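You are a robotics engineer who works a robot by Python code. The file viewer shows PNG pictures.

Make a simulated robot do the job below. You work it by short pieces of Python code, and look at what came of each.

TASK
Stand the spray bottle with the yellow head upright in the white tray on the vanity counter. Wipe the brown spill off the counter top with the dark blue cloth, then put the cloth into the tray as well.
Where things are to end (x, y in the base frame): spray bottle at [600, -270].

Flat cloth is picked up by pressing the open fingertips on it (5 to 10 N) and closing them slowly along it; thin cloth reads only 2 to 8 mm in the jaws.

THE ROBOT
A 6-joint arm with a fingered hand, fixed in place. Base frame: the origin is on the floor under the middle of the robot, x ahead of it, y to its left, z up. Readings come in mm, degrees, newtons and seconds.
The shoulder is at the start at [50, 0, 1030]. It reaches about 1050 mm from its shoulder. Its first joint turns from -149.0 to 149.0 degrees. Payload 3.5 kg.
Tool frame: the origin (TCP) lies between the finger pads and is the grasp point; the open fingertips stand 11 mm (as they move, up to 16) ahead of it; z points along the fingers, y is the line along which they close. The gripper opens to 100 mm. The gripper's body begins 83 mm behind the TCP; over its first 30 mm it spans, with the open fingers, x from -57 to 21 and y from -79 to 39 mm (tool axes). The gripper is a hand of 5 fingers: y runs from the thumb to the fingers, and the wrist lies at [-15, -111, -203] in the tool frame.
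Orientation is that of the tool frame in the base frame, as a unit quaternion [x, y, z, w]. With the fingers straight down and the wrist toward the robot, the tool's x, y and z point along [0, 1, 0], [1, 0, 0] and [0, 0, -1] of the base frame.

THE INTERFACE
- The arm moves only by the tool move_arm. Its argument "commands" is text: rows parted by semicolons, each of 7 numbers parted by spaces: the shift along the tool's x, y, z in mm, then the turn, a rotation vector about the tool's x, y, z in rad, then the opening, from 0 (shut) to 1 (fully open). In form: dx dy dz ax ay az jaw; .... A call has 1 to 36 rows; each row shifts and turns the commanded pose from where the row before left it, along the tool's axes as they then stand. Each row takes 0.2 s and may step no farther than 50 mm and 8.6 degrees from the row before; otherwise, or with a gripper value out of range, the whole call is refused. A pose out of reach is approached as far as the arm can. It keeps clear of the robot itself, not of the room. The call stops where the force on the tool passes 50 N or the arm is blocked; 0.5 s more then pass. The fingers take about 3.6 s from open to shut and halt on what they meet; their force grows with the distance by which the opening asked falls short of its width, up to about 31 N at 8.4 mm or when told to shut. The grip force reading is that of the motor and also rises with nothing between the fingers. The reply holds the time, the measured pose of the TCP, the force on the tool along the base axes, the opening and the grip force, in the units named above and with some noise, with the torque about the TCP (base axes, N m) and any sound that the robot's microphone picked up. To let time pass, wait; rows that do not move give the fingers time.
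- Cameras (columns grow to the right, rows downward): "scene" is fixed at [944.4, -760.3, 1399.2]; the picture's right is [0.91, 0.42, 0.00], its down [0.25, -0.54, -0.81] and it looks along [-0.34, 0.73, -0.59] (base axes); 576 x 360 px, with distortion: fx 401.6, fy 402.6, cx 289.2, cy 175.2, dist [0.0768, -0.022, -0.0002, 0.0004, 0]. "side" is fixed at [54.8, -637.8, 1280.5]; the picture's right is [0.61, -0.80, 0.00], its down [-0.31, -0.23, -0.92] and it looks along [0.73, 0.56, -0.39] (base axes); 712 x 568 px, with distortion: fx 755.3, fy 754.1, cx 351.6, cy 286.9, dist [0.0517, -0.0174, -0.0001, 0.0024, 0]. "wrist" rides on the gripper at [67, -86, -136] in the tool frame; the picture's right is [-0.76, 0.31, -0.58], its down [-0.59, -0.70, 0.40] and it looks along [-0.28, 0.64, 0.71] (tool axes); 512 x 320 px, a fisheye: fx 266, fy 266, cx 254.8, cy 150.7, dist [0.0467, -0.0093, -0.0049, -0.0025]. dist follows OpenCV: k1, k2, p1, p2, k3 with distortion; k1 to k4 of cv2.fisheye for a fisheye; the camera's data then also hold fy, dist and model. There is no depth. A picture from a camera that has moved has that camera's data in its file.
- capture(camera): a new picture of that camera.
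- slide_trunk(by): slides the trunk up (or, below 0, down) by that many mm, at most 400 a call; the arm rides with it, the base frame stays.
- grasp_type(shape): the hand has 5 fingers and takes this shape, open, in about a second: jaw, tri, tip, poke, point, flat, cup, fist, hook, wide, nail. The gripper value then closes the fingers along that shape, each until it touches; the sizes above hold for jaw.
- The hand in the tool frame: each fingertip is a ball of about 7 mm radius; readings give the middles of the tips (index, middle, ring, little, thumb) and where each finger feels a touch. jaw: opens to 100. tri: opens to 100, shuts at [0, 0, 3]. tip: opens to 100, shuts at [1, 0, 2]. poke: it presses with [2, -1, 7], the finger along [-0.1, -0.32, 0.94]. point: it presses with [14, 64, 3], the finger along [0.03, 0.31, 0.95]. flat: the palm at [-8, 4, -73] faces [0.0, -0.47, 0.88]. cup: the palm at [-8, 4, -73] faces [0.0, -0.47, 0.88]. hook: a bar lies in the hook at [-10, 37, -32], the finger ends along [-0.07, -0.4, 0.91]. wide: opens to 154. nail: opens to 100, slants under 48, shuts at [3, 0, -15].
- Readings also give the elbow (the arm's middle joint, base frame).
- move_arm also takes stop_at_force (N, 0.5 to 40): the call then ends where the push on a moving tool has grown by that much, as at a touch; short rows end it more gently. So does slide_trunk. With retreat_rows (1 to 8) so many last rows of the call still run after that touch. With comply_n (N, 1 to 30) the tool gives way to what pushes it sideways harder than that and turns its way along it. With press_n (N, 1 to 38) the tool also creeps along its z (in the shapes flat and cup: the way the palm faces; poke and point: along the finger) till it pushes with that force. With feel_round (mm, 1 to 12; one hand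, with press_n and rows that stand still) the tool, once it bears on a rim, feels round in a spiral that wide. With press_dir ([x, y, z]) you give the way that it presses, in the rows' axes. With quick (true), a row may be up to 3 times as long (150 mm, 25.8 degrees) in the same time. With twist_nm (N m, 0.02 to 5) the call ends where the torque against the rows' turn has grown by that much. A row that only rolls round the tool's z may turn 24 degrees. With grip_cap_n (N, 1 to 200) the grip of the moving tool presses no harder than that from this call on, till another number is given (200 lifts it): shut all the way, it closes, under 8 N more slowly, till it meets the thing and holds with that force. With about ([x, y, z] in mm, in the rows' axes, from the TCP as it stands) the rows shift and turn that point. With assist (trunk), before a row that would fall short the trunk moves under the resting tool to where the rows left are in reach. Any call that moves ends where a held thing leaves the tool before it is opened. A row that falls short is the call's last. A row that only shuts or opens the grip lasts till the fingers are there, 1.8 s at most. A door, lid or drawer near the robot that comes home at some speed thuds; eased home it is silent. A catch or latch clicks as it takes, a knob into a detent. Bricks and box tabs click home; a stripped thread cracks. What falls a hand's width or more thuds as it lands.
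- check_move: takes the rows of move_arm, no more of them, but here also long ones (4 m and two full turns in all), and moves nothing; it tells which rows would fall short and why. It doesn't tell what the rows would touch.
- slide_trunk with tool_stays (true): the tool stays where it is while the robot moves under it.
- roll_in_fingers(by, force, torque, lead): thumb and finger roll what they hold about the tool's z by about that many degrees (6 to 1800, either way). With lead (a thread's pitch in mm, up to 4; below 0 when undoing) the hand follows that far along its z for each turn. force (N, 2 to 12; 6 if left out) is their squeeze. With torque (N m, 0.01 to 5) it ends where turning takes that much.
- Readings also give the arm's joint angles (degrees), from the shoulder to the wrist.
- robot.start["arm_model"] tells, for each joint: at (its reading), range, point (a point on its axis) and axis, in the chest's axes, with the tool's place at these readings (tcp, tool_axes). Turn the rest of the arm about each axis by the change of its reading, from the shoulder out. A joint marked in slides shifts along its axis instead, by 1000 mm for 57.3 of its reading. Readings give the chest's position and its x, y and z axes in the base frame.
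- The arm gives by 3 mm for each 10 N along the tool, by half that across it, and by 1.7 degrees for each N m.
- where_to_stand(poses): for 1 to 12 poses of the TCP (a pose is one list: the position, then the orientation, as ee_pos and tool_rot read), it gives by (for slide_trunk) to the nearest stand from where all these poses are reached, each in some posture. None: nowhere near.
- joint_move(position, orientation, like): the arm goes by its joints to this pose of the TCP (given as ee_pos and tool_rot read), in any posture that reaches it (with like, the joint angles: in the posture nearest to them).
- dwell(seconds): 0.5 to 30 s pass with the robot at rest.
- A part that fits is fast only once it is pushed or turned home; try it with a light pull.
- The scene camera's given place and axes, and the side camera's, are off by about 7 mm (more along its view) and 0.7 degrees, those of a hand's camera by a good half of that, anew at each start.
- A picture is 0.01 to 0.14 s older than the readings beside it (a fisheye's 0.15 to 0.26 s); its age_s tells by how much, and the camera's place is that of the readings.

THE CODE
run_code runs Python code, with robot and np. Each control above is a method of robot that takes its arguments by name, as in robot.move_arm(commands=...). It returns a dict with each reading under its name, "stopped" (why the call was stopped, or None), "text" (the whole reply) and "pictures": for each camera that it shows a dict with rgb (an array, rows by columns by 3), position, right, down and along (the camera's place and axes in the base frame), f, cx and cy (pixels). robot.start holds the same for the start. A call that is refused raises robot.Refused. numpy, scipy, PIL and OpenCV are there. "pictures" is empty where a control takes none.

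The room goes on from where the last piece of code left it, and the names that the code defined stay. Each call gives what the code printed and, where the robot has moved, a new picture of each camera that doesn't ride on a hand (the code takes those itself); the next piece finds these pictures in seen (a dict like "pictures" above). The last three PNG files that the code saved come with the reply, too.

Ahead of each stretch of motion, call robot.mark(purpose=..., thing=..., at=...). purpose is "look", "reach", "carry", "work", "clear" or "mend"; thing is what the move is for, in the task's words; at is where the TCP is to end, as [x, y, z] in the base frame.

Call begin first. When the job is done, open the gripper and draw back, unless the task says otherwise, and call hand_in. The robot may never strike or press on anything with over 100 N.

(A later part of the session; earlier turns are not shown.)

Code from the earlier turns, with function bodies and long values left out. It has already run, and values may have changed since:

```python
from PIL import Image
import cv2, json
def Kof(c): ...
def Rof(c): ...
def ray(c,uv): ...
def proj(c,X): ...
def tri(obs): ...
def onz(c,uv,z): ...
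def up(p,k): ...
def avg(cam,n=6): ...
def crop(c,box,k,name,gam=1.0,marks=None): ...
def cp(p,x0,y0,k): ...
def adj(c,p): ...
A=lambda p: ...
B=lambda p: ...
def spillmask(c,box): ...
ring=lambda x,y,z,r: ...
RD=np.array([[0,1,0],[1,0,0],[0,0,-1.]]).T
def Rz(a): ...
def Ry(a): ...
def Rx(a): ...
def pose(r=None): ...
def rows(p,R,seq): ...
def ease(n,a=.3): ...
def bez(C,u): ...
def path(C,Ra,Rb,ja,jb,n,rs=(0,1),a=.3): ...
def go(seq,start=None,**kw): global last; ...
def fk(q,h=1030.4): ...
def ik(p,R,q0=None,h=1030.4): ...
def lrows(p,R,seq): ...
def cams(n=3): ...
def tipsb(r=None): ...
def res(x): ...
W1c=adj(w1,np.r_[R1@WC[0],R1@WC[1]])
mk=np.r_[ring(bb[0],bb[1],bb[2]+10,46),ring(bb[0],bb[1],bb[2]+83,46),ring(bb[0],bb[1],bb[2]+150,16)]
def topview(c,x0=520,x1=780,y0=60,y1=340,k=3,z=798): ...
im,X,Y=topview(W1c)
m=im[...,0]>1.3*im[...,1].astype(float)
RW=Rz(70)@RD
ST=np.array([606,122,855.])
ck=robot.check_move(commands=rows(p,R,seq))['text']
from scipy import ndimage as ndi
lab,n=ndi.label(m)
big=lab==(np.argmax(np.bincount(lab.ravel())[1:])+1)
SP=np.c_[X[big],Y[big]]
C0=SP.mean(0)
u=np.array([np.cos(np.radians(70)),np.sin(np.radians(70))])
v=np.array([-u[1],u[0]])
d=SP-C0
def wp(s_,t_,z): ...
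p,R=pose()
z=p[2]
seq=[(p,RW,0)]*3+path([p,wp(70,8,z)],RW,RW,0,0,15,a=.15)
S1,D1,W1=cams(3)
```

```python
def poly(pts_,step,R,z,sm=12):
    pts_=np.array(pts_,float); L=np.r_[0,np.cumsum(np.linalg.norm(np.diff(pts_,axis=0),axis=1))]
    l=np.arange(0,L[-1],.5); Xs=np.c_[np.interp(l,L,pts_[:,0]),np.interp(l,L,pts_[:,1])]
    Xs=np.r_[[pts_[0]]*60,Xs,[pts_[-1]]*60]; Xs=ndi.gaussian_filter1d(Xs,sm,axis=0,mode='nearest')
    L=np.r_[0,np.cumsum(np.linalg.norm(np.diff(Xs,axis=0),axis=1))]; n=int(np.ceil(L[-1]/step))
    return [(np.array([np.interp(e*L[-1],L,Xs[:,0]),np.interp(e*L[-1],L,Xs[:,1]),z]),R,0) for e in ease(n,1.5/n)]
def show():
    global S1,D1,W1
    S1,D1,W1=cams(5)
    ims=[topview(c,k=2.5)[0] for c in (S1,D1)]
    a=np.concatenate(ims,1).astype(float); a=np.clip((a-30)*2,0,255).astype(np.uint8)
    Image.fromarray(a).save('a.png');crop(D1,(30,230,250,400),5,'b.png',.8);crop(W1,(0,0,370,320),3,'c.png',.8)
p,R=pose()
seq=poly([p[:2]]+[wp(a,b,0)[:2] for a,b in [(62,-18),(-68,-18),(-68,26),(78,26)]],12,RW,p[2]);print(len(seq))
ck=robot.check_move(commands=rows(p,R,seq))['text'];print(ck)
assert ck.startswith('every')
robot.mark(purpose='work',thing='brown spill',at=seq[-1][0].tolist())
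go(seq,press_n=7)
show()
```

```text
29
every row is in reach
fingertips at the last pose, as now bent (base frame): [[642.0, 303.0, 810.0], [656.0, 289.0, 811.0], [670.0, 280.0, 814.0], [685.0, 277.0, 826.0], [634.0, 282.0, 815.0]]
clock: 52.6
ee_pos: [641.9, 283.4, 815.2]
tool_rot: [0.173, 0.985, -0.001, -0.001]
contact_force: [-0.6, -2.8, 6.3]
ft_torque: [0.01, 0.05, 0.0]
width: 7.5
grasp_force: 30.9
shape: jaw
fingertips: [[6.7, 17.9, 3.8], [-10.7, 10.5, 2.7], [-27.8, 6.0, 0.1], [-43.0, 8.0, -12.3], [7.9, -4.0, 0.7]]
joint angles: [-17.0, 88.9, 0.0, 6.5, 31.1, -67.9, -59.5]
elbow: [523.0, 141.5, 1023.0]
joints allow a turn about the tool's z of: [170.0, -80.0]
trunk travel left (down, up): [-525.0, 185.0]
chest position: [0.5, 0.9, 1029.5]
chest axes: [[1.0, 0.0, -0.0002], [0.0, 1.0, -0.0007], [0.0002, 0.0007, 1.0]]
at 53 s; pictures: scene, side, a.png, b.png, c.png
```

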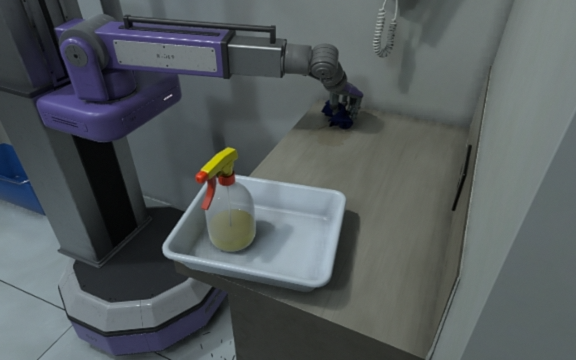

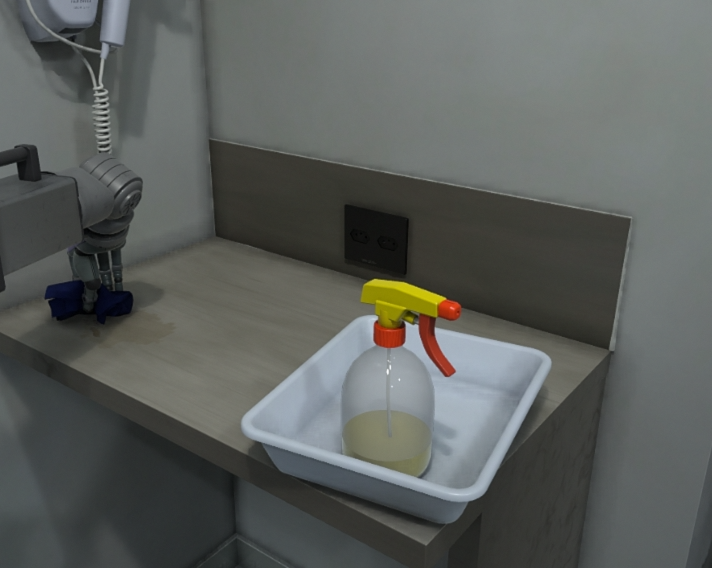

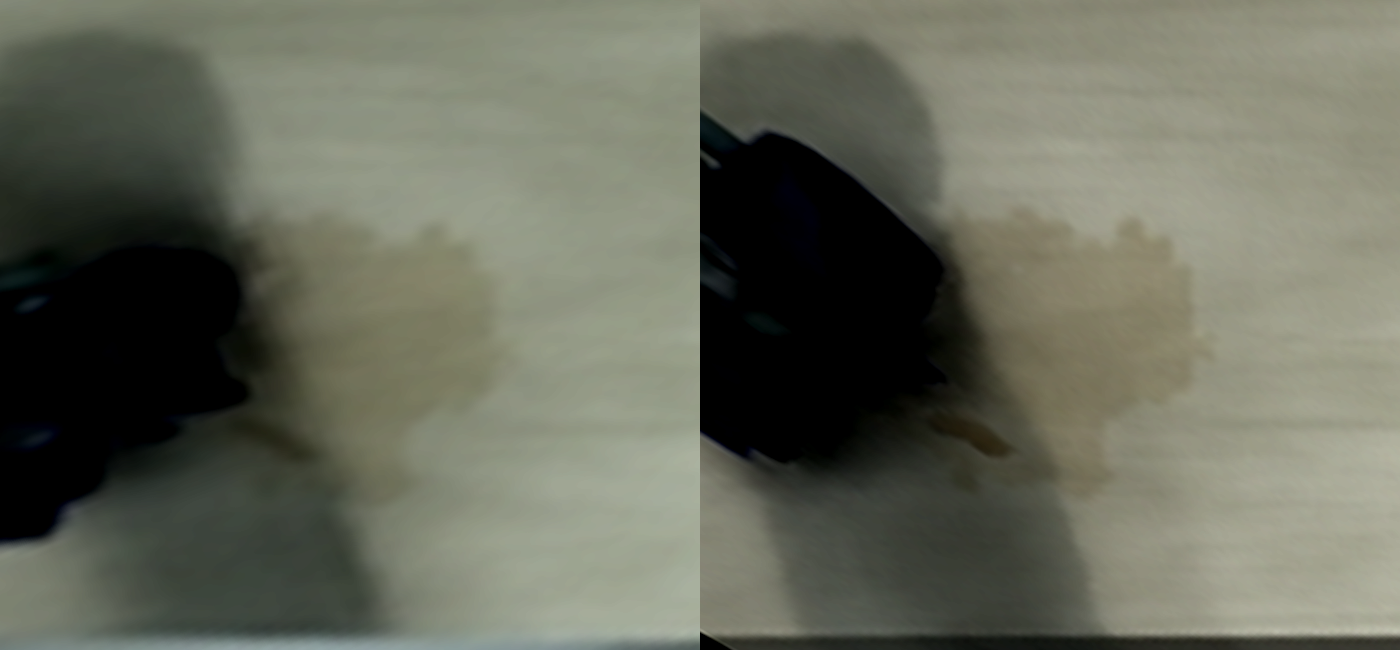

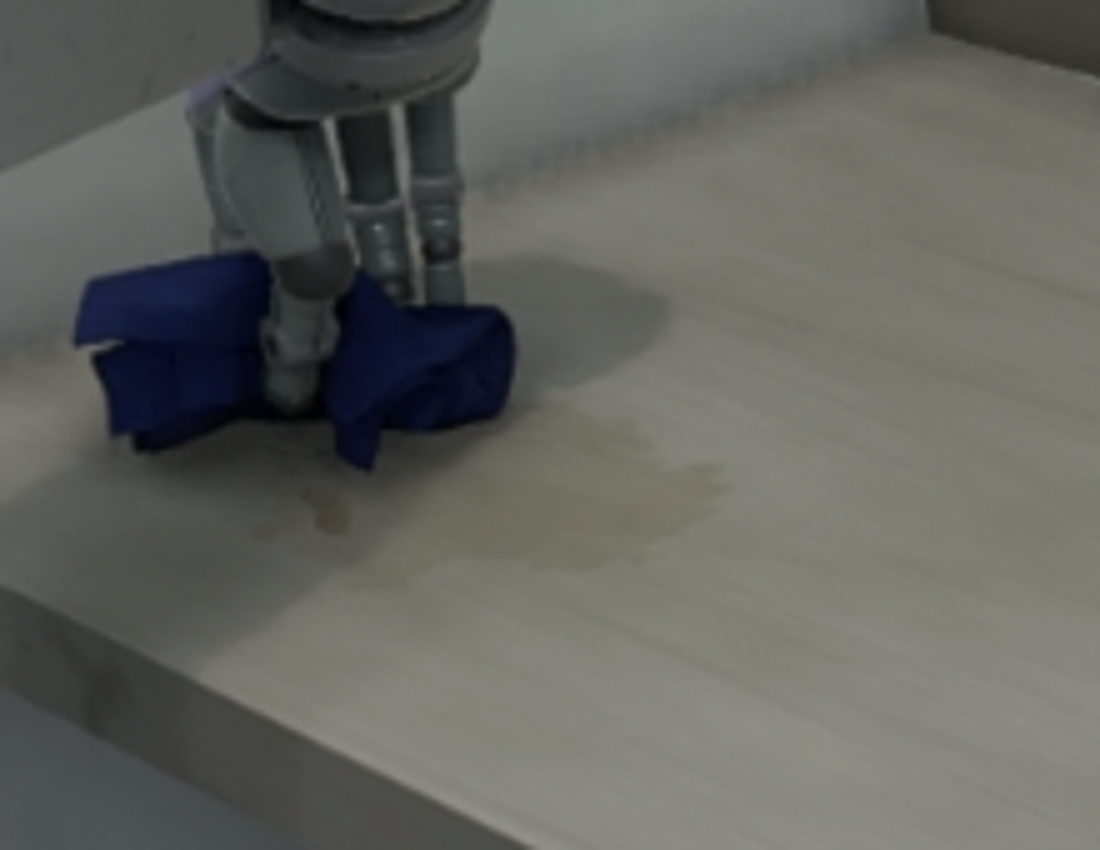

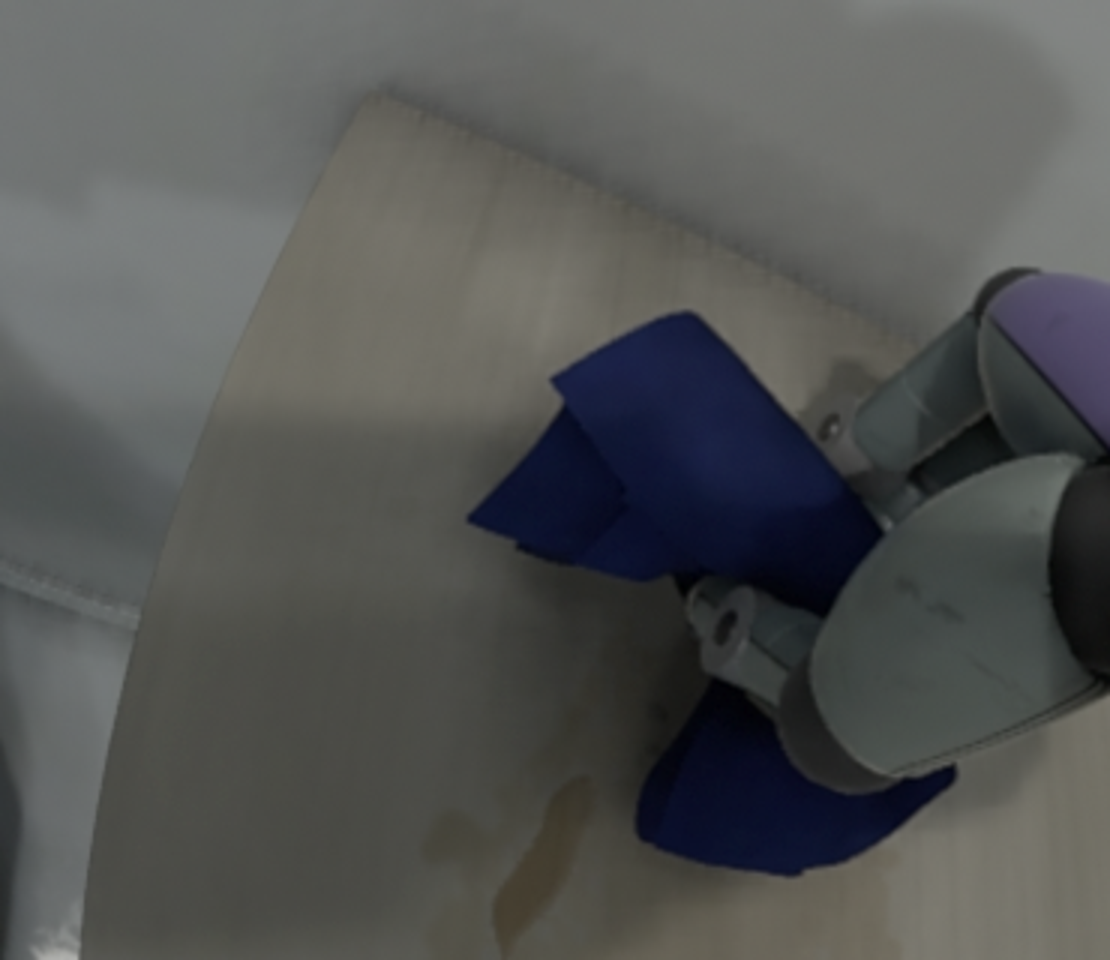

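```python
prev=(S1,D1)
p,R=pose()
seq=poly([p[:2]]+[wp(a,b,0)[:2] for a,b in [(58,56),(-48,56),(-78,30),(-72,10),(82,10)]],12,RW,p[2]);print(len(seq))
ck=robot.check_move(commands=rows(p,R,seq))['text'];print(ck)
assert ck.startswith('every')
robot.mark(purpose='work',thing='brown spill',at=seq[-1][0].tolist())
go(seq,press_n=7)
show()
```

```text
30
every row is in reach
fingertips at the last pose, as now bent (base frame): [[659.0, 301.0, 808.0], [673.0, 287.0, 809.0], [687.0, 278.0, 812.0], [702.0, 274.0, 824.0], [651.0, 280.0, 812.0]]
clock: 59.6
ee_pos: [659.2, 280.8, 814.5]
tool_rot: [0.173, 0.985, -0.001, -0.001]
contact_force: [-1.6, -4.8, 7.6]
ft_torque: [0.01, 0.01, -0.04]
width: 7.5
grasp_force: 31.7
shape: jaw
fingertips: [[6.7, 17.9, 3.8], [-10.7, 10.5, 2.7], [-27.8, 6.0, 0.1], [-43.0, 8.0, -12.3], [7.9, -4.0, 0.7]]
joint angles: [-16.3, 88.9, 0.0, 7.4, 31.4, -68.3, -60.2]
elbow: [538.0, 141.9, 1022.6]
joints allow a turn about the tool's z of: [170.0, -80.0]
trunk travel left (down, up): [-525.0, 185.0]
chest position: [0.5, 0.8, 1029.6]
chest axes: [[1.0, 0.0, -0.0002], [0.0, 1.0, -0.0006], [0.0002, 0.0006, 1.0]]
at 63 s; pictures: scene, side, a.png, b.png, c.png
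```

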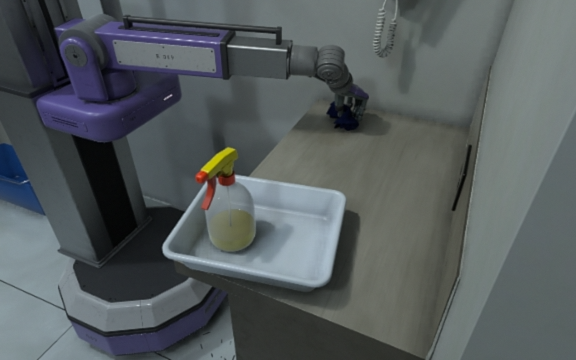

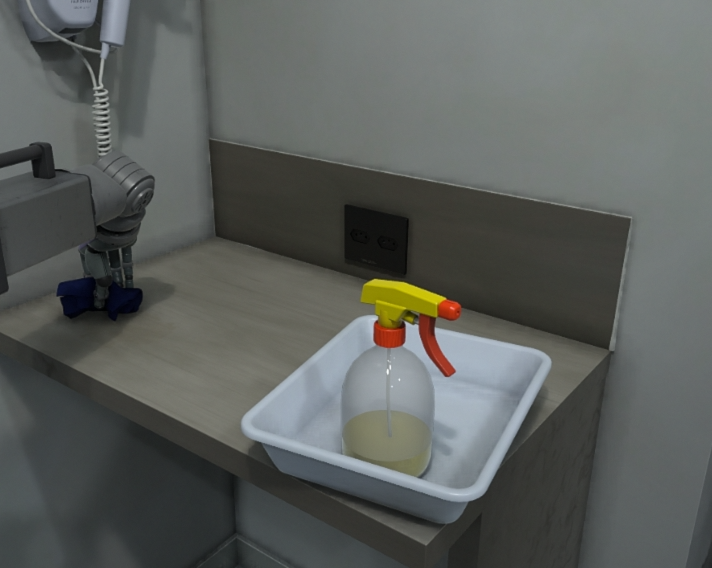

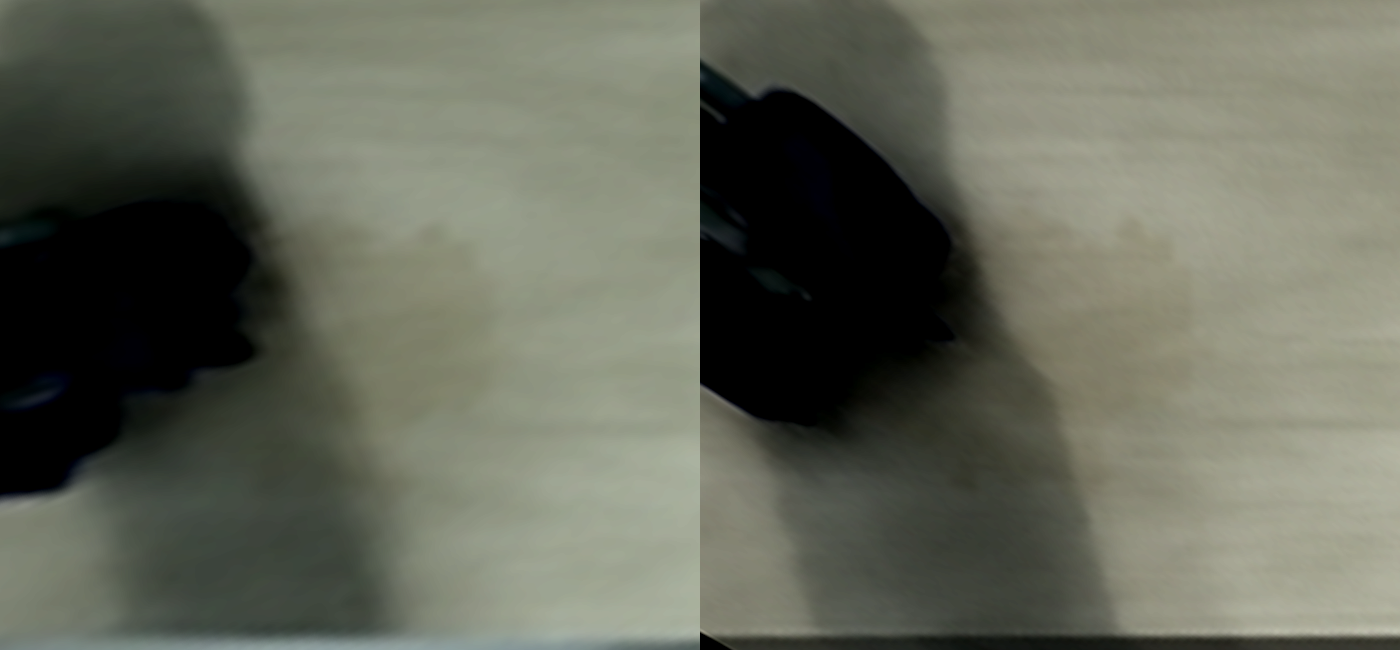

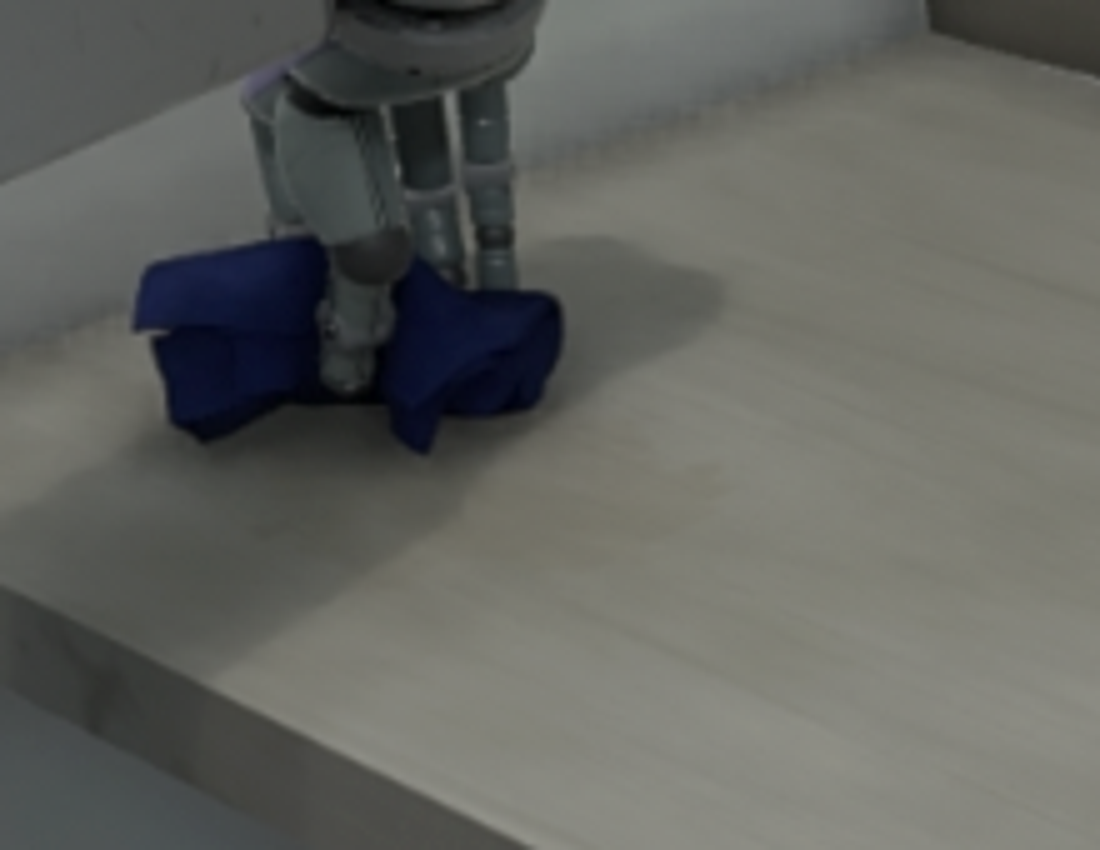

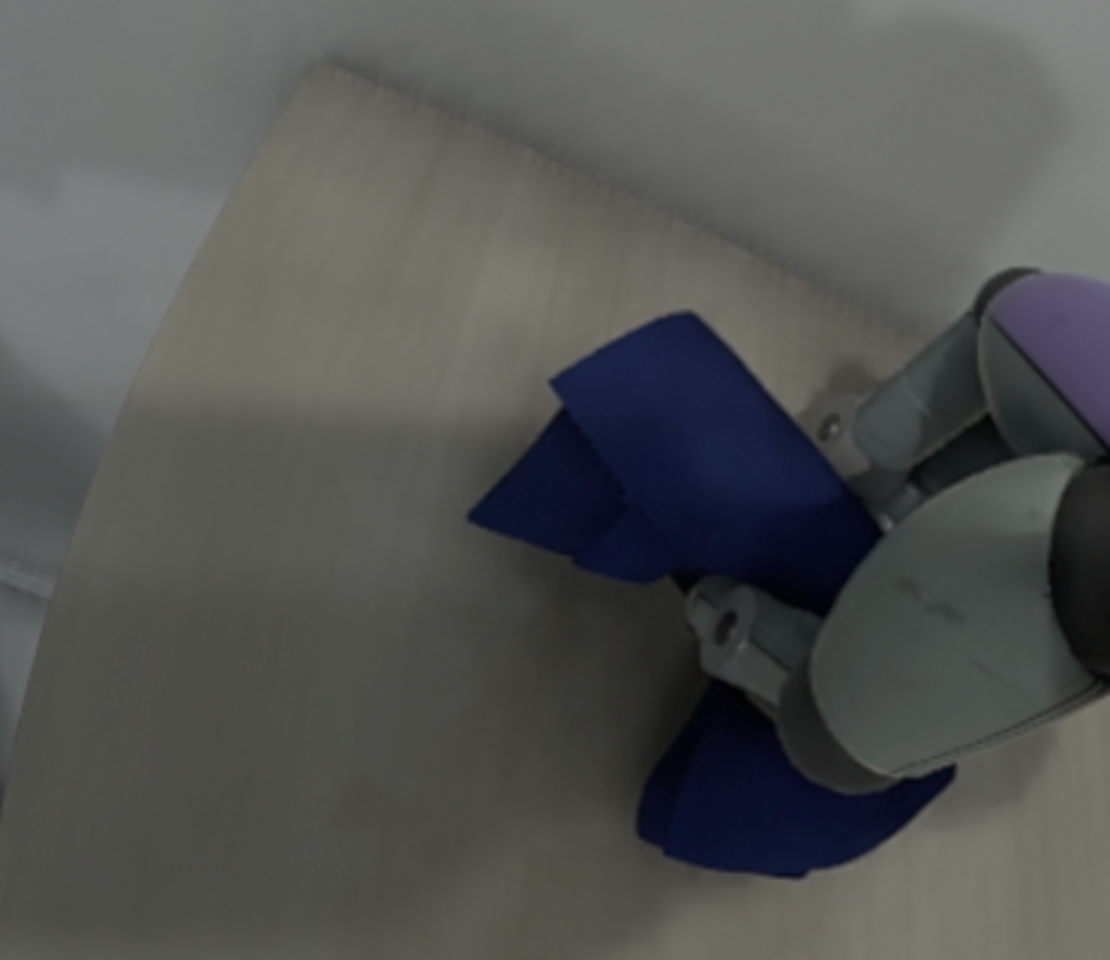

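```python
p,R=pose()
for a,b in [((135,327),(550,381)),((150,268),(688,312)),((172,422),(468,517)),((425,450),(638,835))]:
    Xc,e=tri([(D1,cp(a,30,230,5)),(W1,cp(b,0,0,3))]);print(R.T@(Xc-p),e)
o_,d_=ray(D1,cp((562,320),30,230,5));o_=R.T@(o_-p);d_=R.T@d_
for yy in(-10,15):print(o_+d_*(yy-o_[1])/d_[1])
seq=poly([p[:2]]+[wp(a,b,0)[:2] for a,b in [(62,-22),(-72,-22)]],12,RW,p[2]);print(len(seq))
ck=robot.check_move(commands=rows(p,R,seq))['text'];print(ck)
assert ck.startswith('every')
robot.mark(purpose='work',thing='brown spill',at=seq[-1][0].tolist())
go(seq,press_n=7)
p,R=pose()
DP=np.array([724,-226,830.]);RDp=Rz(-70)@RD
robot.mark(purpose='carry',thing='dark blue cloth',at=DP.tolist())
MID=np.array([668,40,915.])
seq=path([p,p+[0,-8,60],MID],R,Rz(38)@RD,0,0,8,rs=(.1,1))
ck=robot.check_move(commands=rows(p,R,seq))['text'];print(ck)
assert ck.startswith('every')
go(seq)
show()
```

```text
[ 64.2   0.8 -23.3] [0.0, 0.0]
[ 51.5  30.  -28.6] [0.6, 0.6]
[ 61.7 -17.6   0.3] [0.0, 0.0]
[  1.  -49.8  12.1] [0.4, 0.4]
[-54.8 -10.   -1.6]
[-62.2  15.    9.3]
15
every row is in reach
fingertips at the last pose, as now bent (base frame): [[636.0, 146.0, 808.0], [650.0, 132.0, 809.0], [664.0, 123.0, 812.0], [679.0, 119.0, 824.0], [628.0, 125.0, 812.0]]
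clock: 66.5
ee_pos: [636.5, 127.8, 814.6]
tool_rot: [0.174, 0.985, 0.004, 0.004]
contact_force: [1.4, 4.0, 6.7]
ft_torque: [0.1, -0.02, -0.04]
width: 7.4
grasp_force: 30.6
shape: jaw
fingertips: [[6.7, 17.9, 3.8], [-10.7, 10.5, 2.7], [-27.8, 6.0, 0.1], [-43.0, 8.0, -12.3], [7.9, -4.0, 0.7]]
joint angles: [-1.6, 88.7, 0.0, 4.6, 35.7, -75.6, -73.4]
elbow: [508.4, 13.7, 1019.2]
joints allow a turn about the tool's z of: [180.0, -70.0]
trunk travel left (down, up): [-525.0, 185.0]
chest position: [0.7, 1.2, 1029.6]
chest axes: [[1.0, 0.0001, -0.0004], [-0.0001, 1.0, -0.0009], [0.0004, 0.0009, 1.0]]
every row is in reach
fingertips at the last pose, as now bent (base frame): [[678.0, 56.0, 908.0], [683.0, 37.0, 909.0], [690.0, 21.0, 912.0], [701.0, 10.0, 924.0], [660.0, 42.0, 912.0]]
clock: 68.6
ee_pos: [667.8, 37.8, 913.3]
tool_rot: [0.435, 0.9, -0.003, 0.0]
contact_force: [0.8, -0.2, -0.1]
ft_torque: [0.0, -0.06, 0.04]
width: 7.0
grasp_force: 31.1
shape: jaw
fingertips: [[7.7, 18.3, 3.6], [-10.0, 11.0, 3.4], [-28.2, 5.9, 1.6], [-43.0, 8.0, -12.3], [6.1, -4.0, 0.1]]
joint angles: [4.4, 99.1, 0.0, 4.0, 25.1, -72.0, -44.8]
elbow: [493.0, -32.4, 1101.5]
joints allow a turn about the tool's z of: [140.0, -20.0]
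trunk travel left (down, up): [-525.0, 185.0]
chest position: [1.1, 0.8, 1029.5]
chest axes: [[1.0, 0.0, -0.0007], [0.0, 1.0, -0.0006], [0.0007, 0.0006, 1.0]]
at 69 s; pictures: scene, side, a.png, b.png, c.png
```

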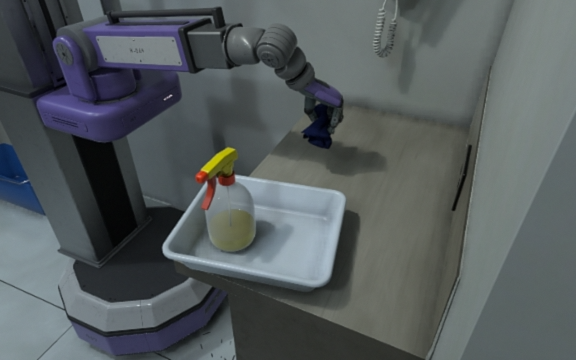

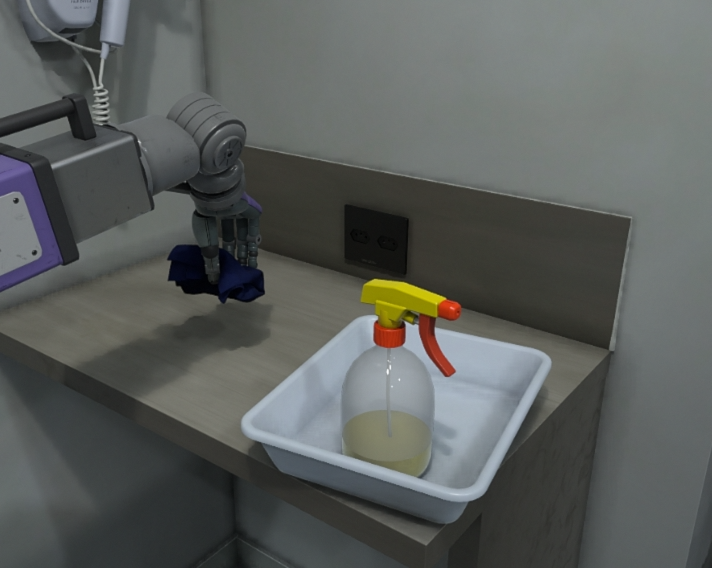

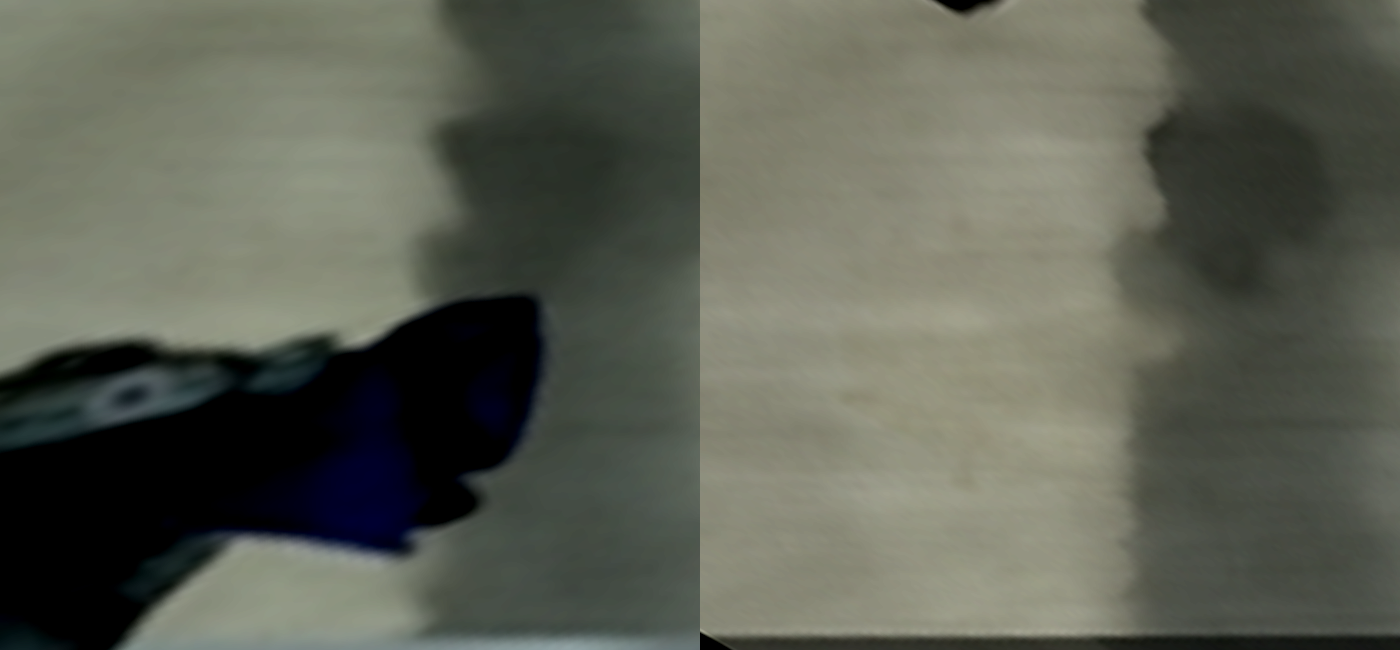

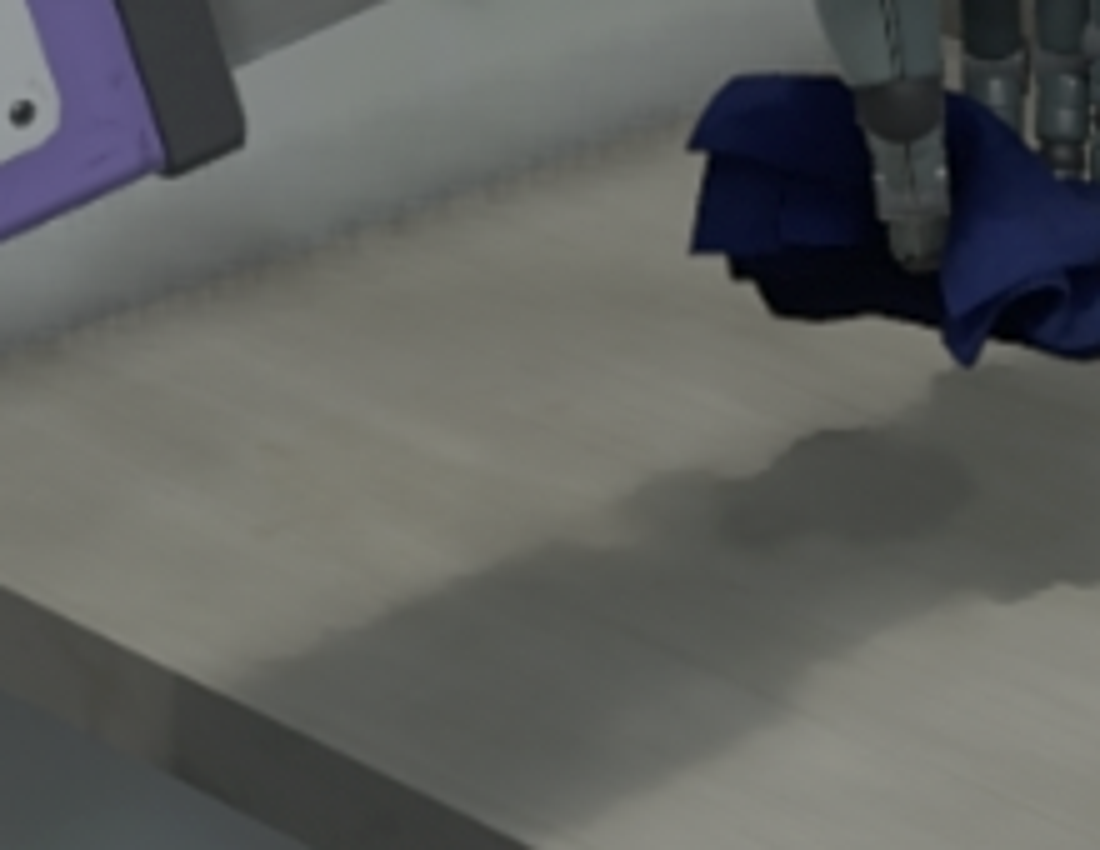

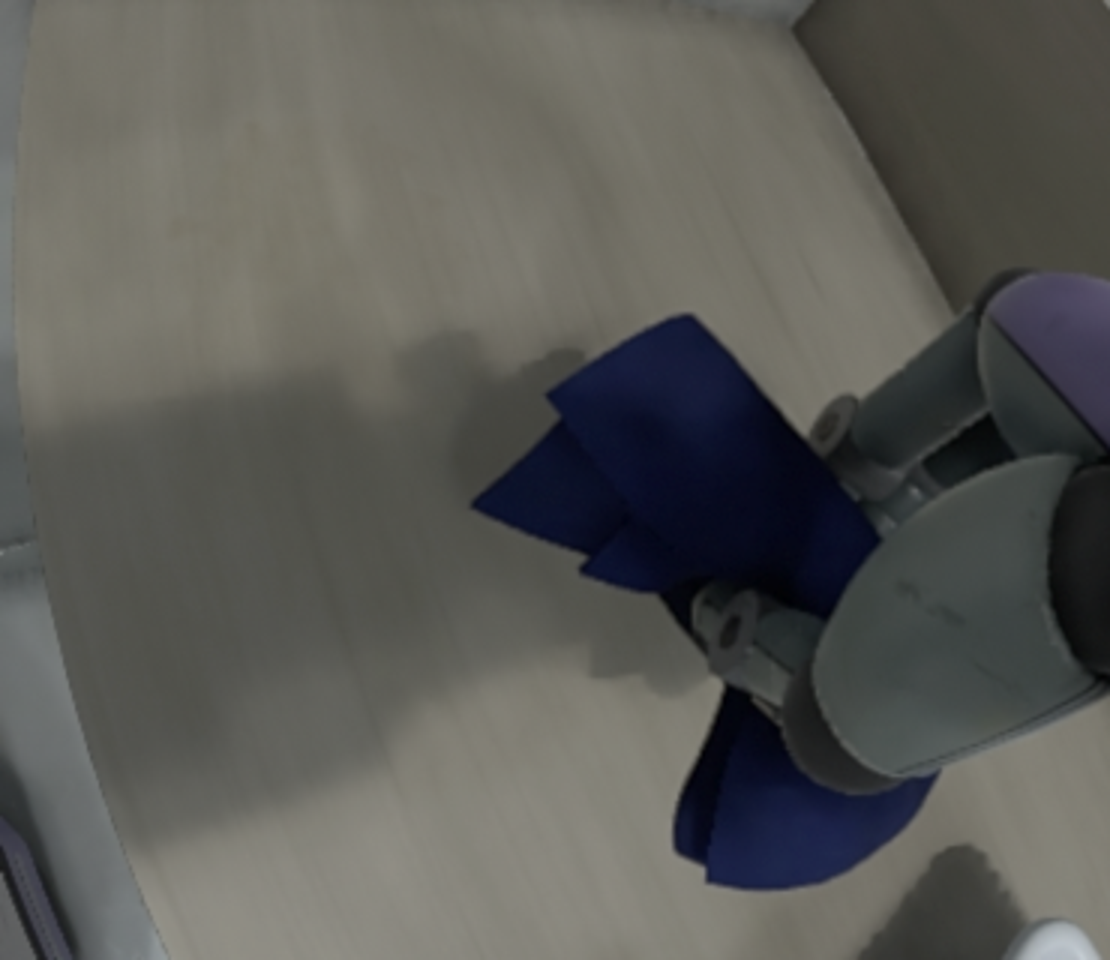

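```python
p,R=pose()
DP=np.array([716,-230,826.])
seq=path([p,[705,-110,935],DP+[0,-8,135],DP],R,RDp,0,0,20,rs=(0,.87),a=.2)
for a,b,j in seq:
    w=a+b@[-15,-111,-203]; sh=np.array([50,0]); dd=w[:2]-sh; hb=np.array([603,-240])
    f=np.clip((hb-sh)@dd/(dd@dd),0,1)
    cs=np.array([a+b@c for c in([-62,-20,15],[-62,25,22],[64,-18,5],[52,25,22],[0,-50,15])])
    print(a,round(np.linalg.norm(sh+f*dd-hb)),round(np.min(np.linalg.norm(cs[:,:2]-[601,-271],axis=1))-46),round(((cs[:,:2]-[661,-258])@[-.182,.983]).max()),round(((cs[:,:2]-[661,-258])@[.983,.182]).max()))
ck=robot.check_move(commands=rows(p,R,seq))['text'];print(ck)
```

```text
[668.7  34.1 913.8] 197 213 343 111
[671.4  23.4 915.4] 192 201 332 108
[675.1   7.5 917.8] 186 184 315 104
[679.4 -11.4 920.6] 179 164 299 98
[683.6 -30.7 923.3] 173 145 283 91
[687.6 -50.1 925.8] 167 127 265 94
[691.4 -69.5 928. ] 162 110 246 100
[695.  -89.1 929.7] 156 94 226 105
[ 698.5 -108.7  930.7] 150 78 205 110
[ 701.8 -128.3  930.7] 143 64 183 114
[ 704.9 -148.   929.3] 137 51 160 116
[ 707.7 -167.4  925.9] 130 39 136 118
[ 710.3 -186.1  919.5] 125 30 112 119
[ 712.5 -202.9  909.1] 121 22 90 118
[ 714.2 -216.2  894.4] 119 18 79 117
[ 715.2 -224.8  876.5] 121 18 72 118
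[ 715.7 -229.1  857.5] 120 17 68 119
[ 715.9 -230.3  841. ] 119 17 67 119
[ 716.  -230.2  829.9] 119 17 67 119
[ 716. -230.  826.] 119 17 67 119
every row is in reach
fingertips at the last pose, as now bent (base frame): [[728.0, -243.0, 820.0], [708.0, -243.0, 820.0], [690.0, -244.0, 823.0], [676.0, -251.0, 836.0], [718.0, -223.0, 824.0]]
at 69 s; pictures: scene, side
```

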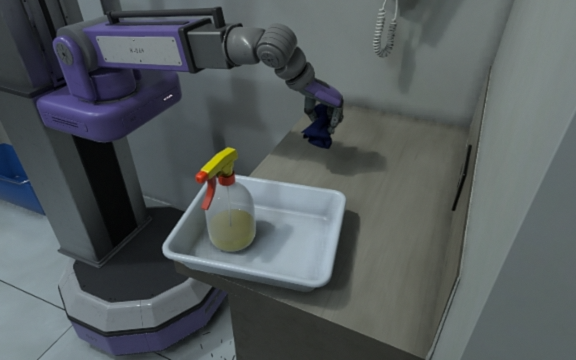

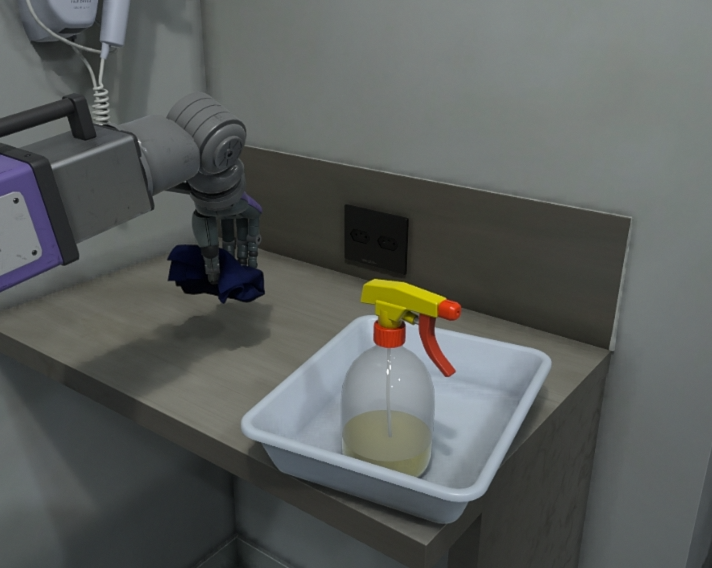

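```python
robot.mark(purpose='carry',thing='dark blue cloth',at=DP.tolist())
go(seq)
S1,D1,W1=cams(1)
crop(S1,(130,50,370,300),4,'a.png',.8);crop(D1,(230,150,570,540),3,'b.png',.8);crop(W1,(0,0,512,320),2,'c.png',.8)
```

```text
clock: 73.0
ee_pos: [714.8, -228.8, 824.3]
tool_rot: [0.986, 0.169, -0.003, 0.0]
contact_force: [0.9, -0.6, 3.6]
ft_torque: [-0.04, 0.04, 0.05]
width: 5.3
grasp_force: 31.0
shape: jaw
fingertips: [[7.4, 15.0, 3.8], [-10.2, 15.3, 6.2], [-28.6, 7.5, 2.3], [-43.3, 6.6, -12.2], [-1.7, -4.8, -1.0]]
joint angles: [11.9, 89.8, 0.0, 8.4, -32.8, -71.8, 64.1]
elbow: [564.2, -108.1, 1029.0]
joints allow a turn about the tool's z of: [70.0, -180.0]
trunk travel left (down, up): [-525.0, 185.0]
chest position: [1.0, 0.5, 1029.6]
chest axes: [[1.0, -0.0001, -0.0006], [0.0001, 1.0, -0.0003], [0.0006, 0.0003, 1.0]]
at 73 s; pictures: scene, side, a.png, b.png, c.png
```

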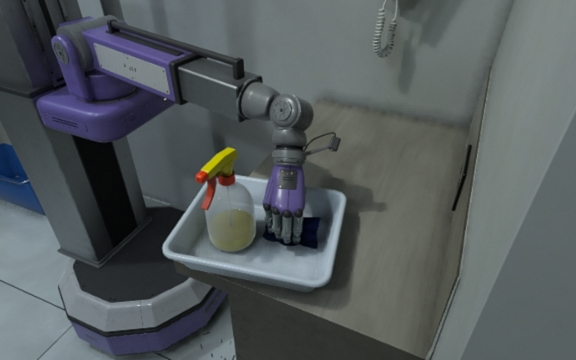

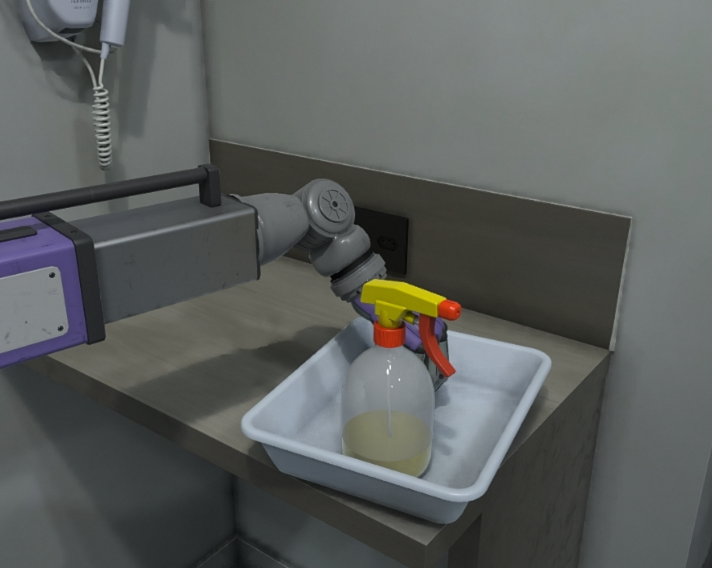

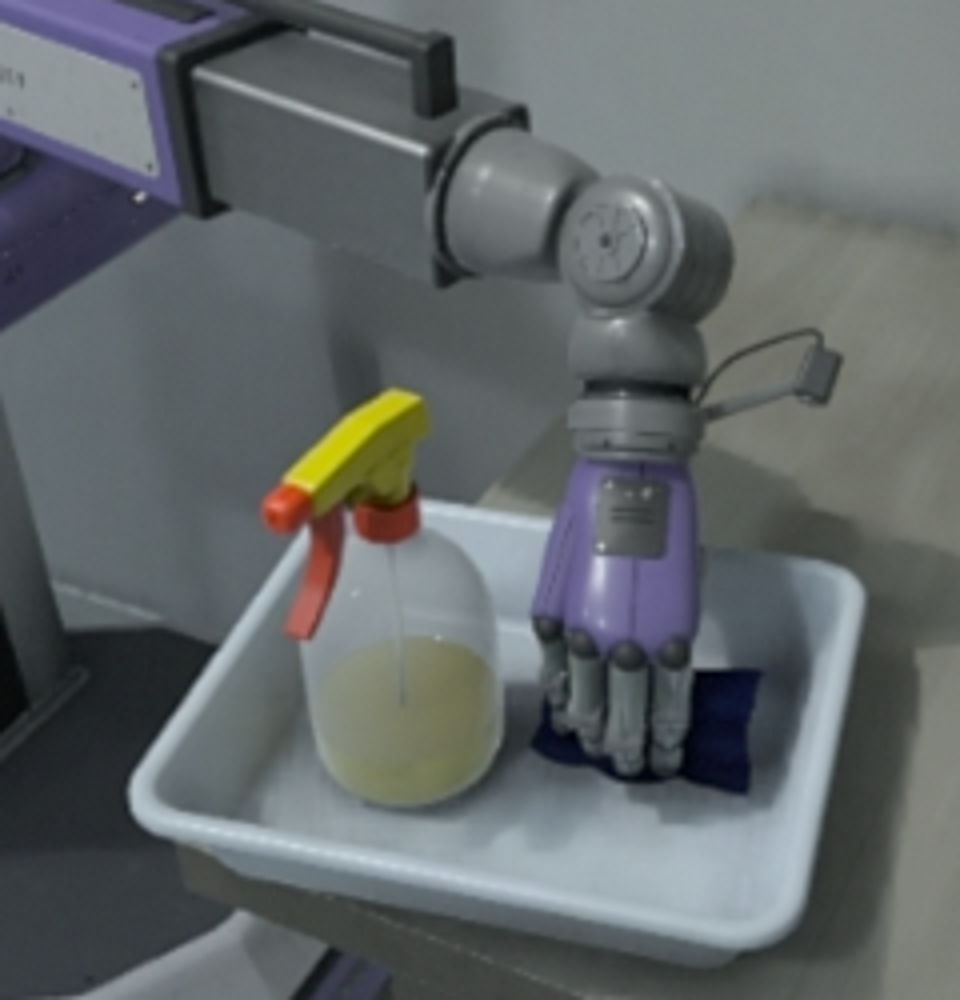

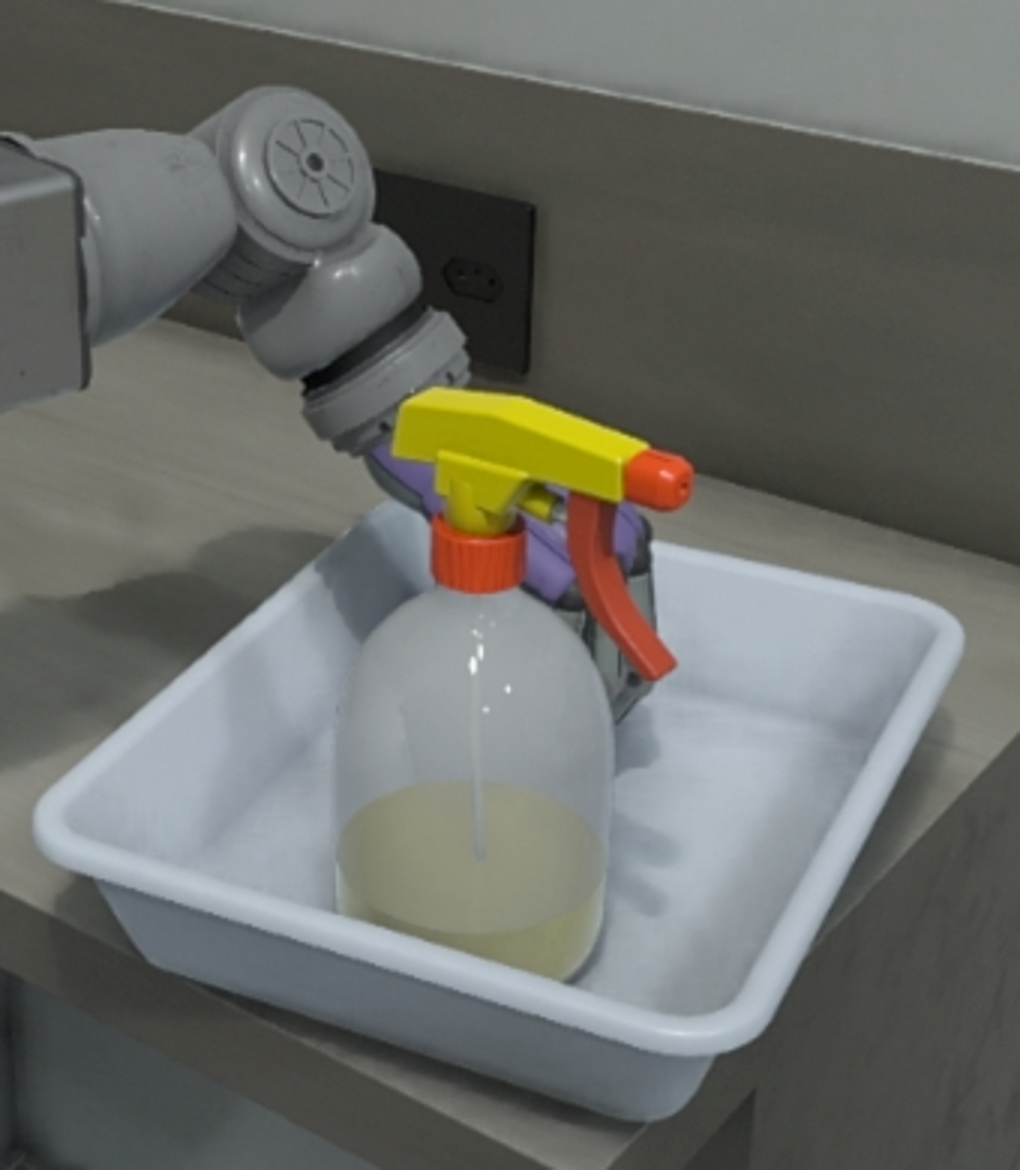

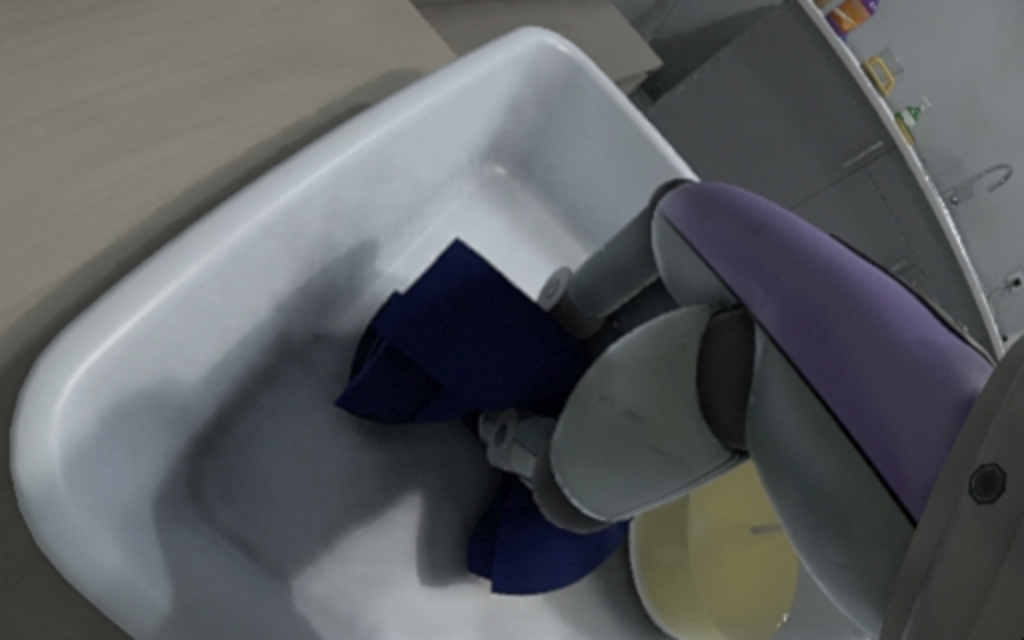

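```python
p,R=pose()
END=np.array([735,-170,1030.])
p1=p+[0,0,4]
seq=[(p+[0,0,2],R,.1),(p+[0,0,2],R,.4),(p1,R,.5),(p1,R,.72)]+path([p1,p1+[3,0,130],END],R,R,.75,1,10)
ck=robot.check_move(commands=rows(p,R,seq))['text'];print(ck)
assert ck.startswith('every')
robot.mark(purpose='clear',thing='dark blue cloth',at=END.tolist())
go(seq)
S1,D1,W1=cams(5)
crop(S1,(130,50,480,300),4,'a.png',.8,mk);crop(D1,(0,150,570,540),2,'b.png',.8,mk);crop(W1,(0,0,512,320),2,'c.png',.8)
```

```text
every row is in reach
fingertips at the last pose, as now bent (base frame): [[745.0, -183.0, 1026.0], [728.0, -189.0, 1024.0], [710.0, -188.0, 1028.0], [695.0, -192.0, 1042.0], [730.0, -167.0, 1030.0]]
clock: 77.9
ee_pos: [735.3, -169.8, 1029.3]
tool_rot: [0.986, 0.167, -0.002, 0.0]
contact_force: [0.3, -0.7, 0.8]
ft_torque: [0.03, -0.01, -0.01]
width: 100.1
grasp_force: 0.1
shape: jaw
fingertips: [[6.3, 54.7, 0.8], [-10.7, 56.1, 4.4], [-28.4, 56.9, 1.1], [-43.4, 53.4, -20.6], [0.2, -58.4, 3.6]]
joint angles: [6.3, 107.7, 0.0, 10.8, -32.8, -89.9, 59.1]
elbow: [589.6, -60.3, 1204.8]
joints allow a turn about the tool's z of: [40.0, -110.0]
trunk travel left (down, up): [-525.0, 185.0]
chest position: [1.2, 0.7, 1029.5]
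chest axes: [[1.0, 0.0, -0.0009], [0.0, 1.0, -0.0004], [0.0009, 0.0004, 1.0]]
at 78 s; pictures: scene, side, a.png, b.png, c.png
```

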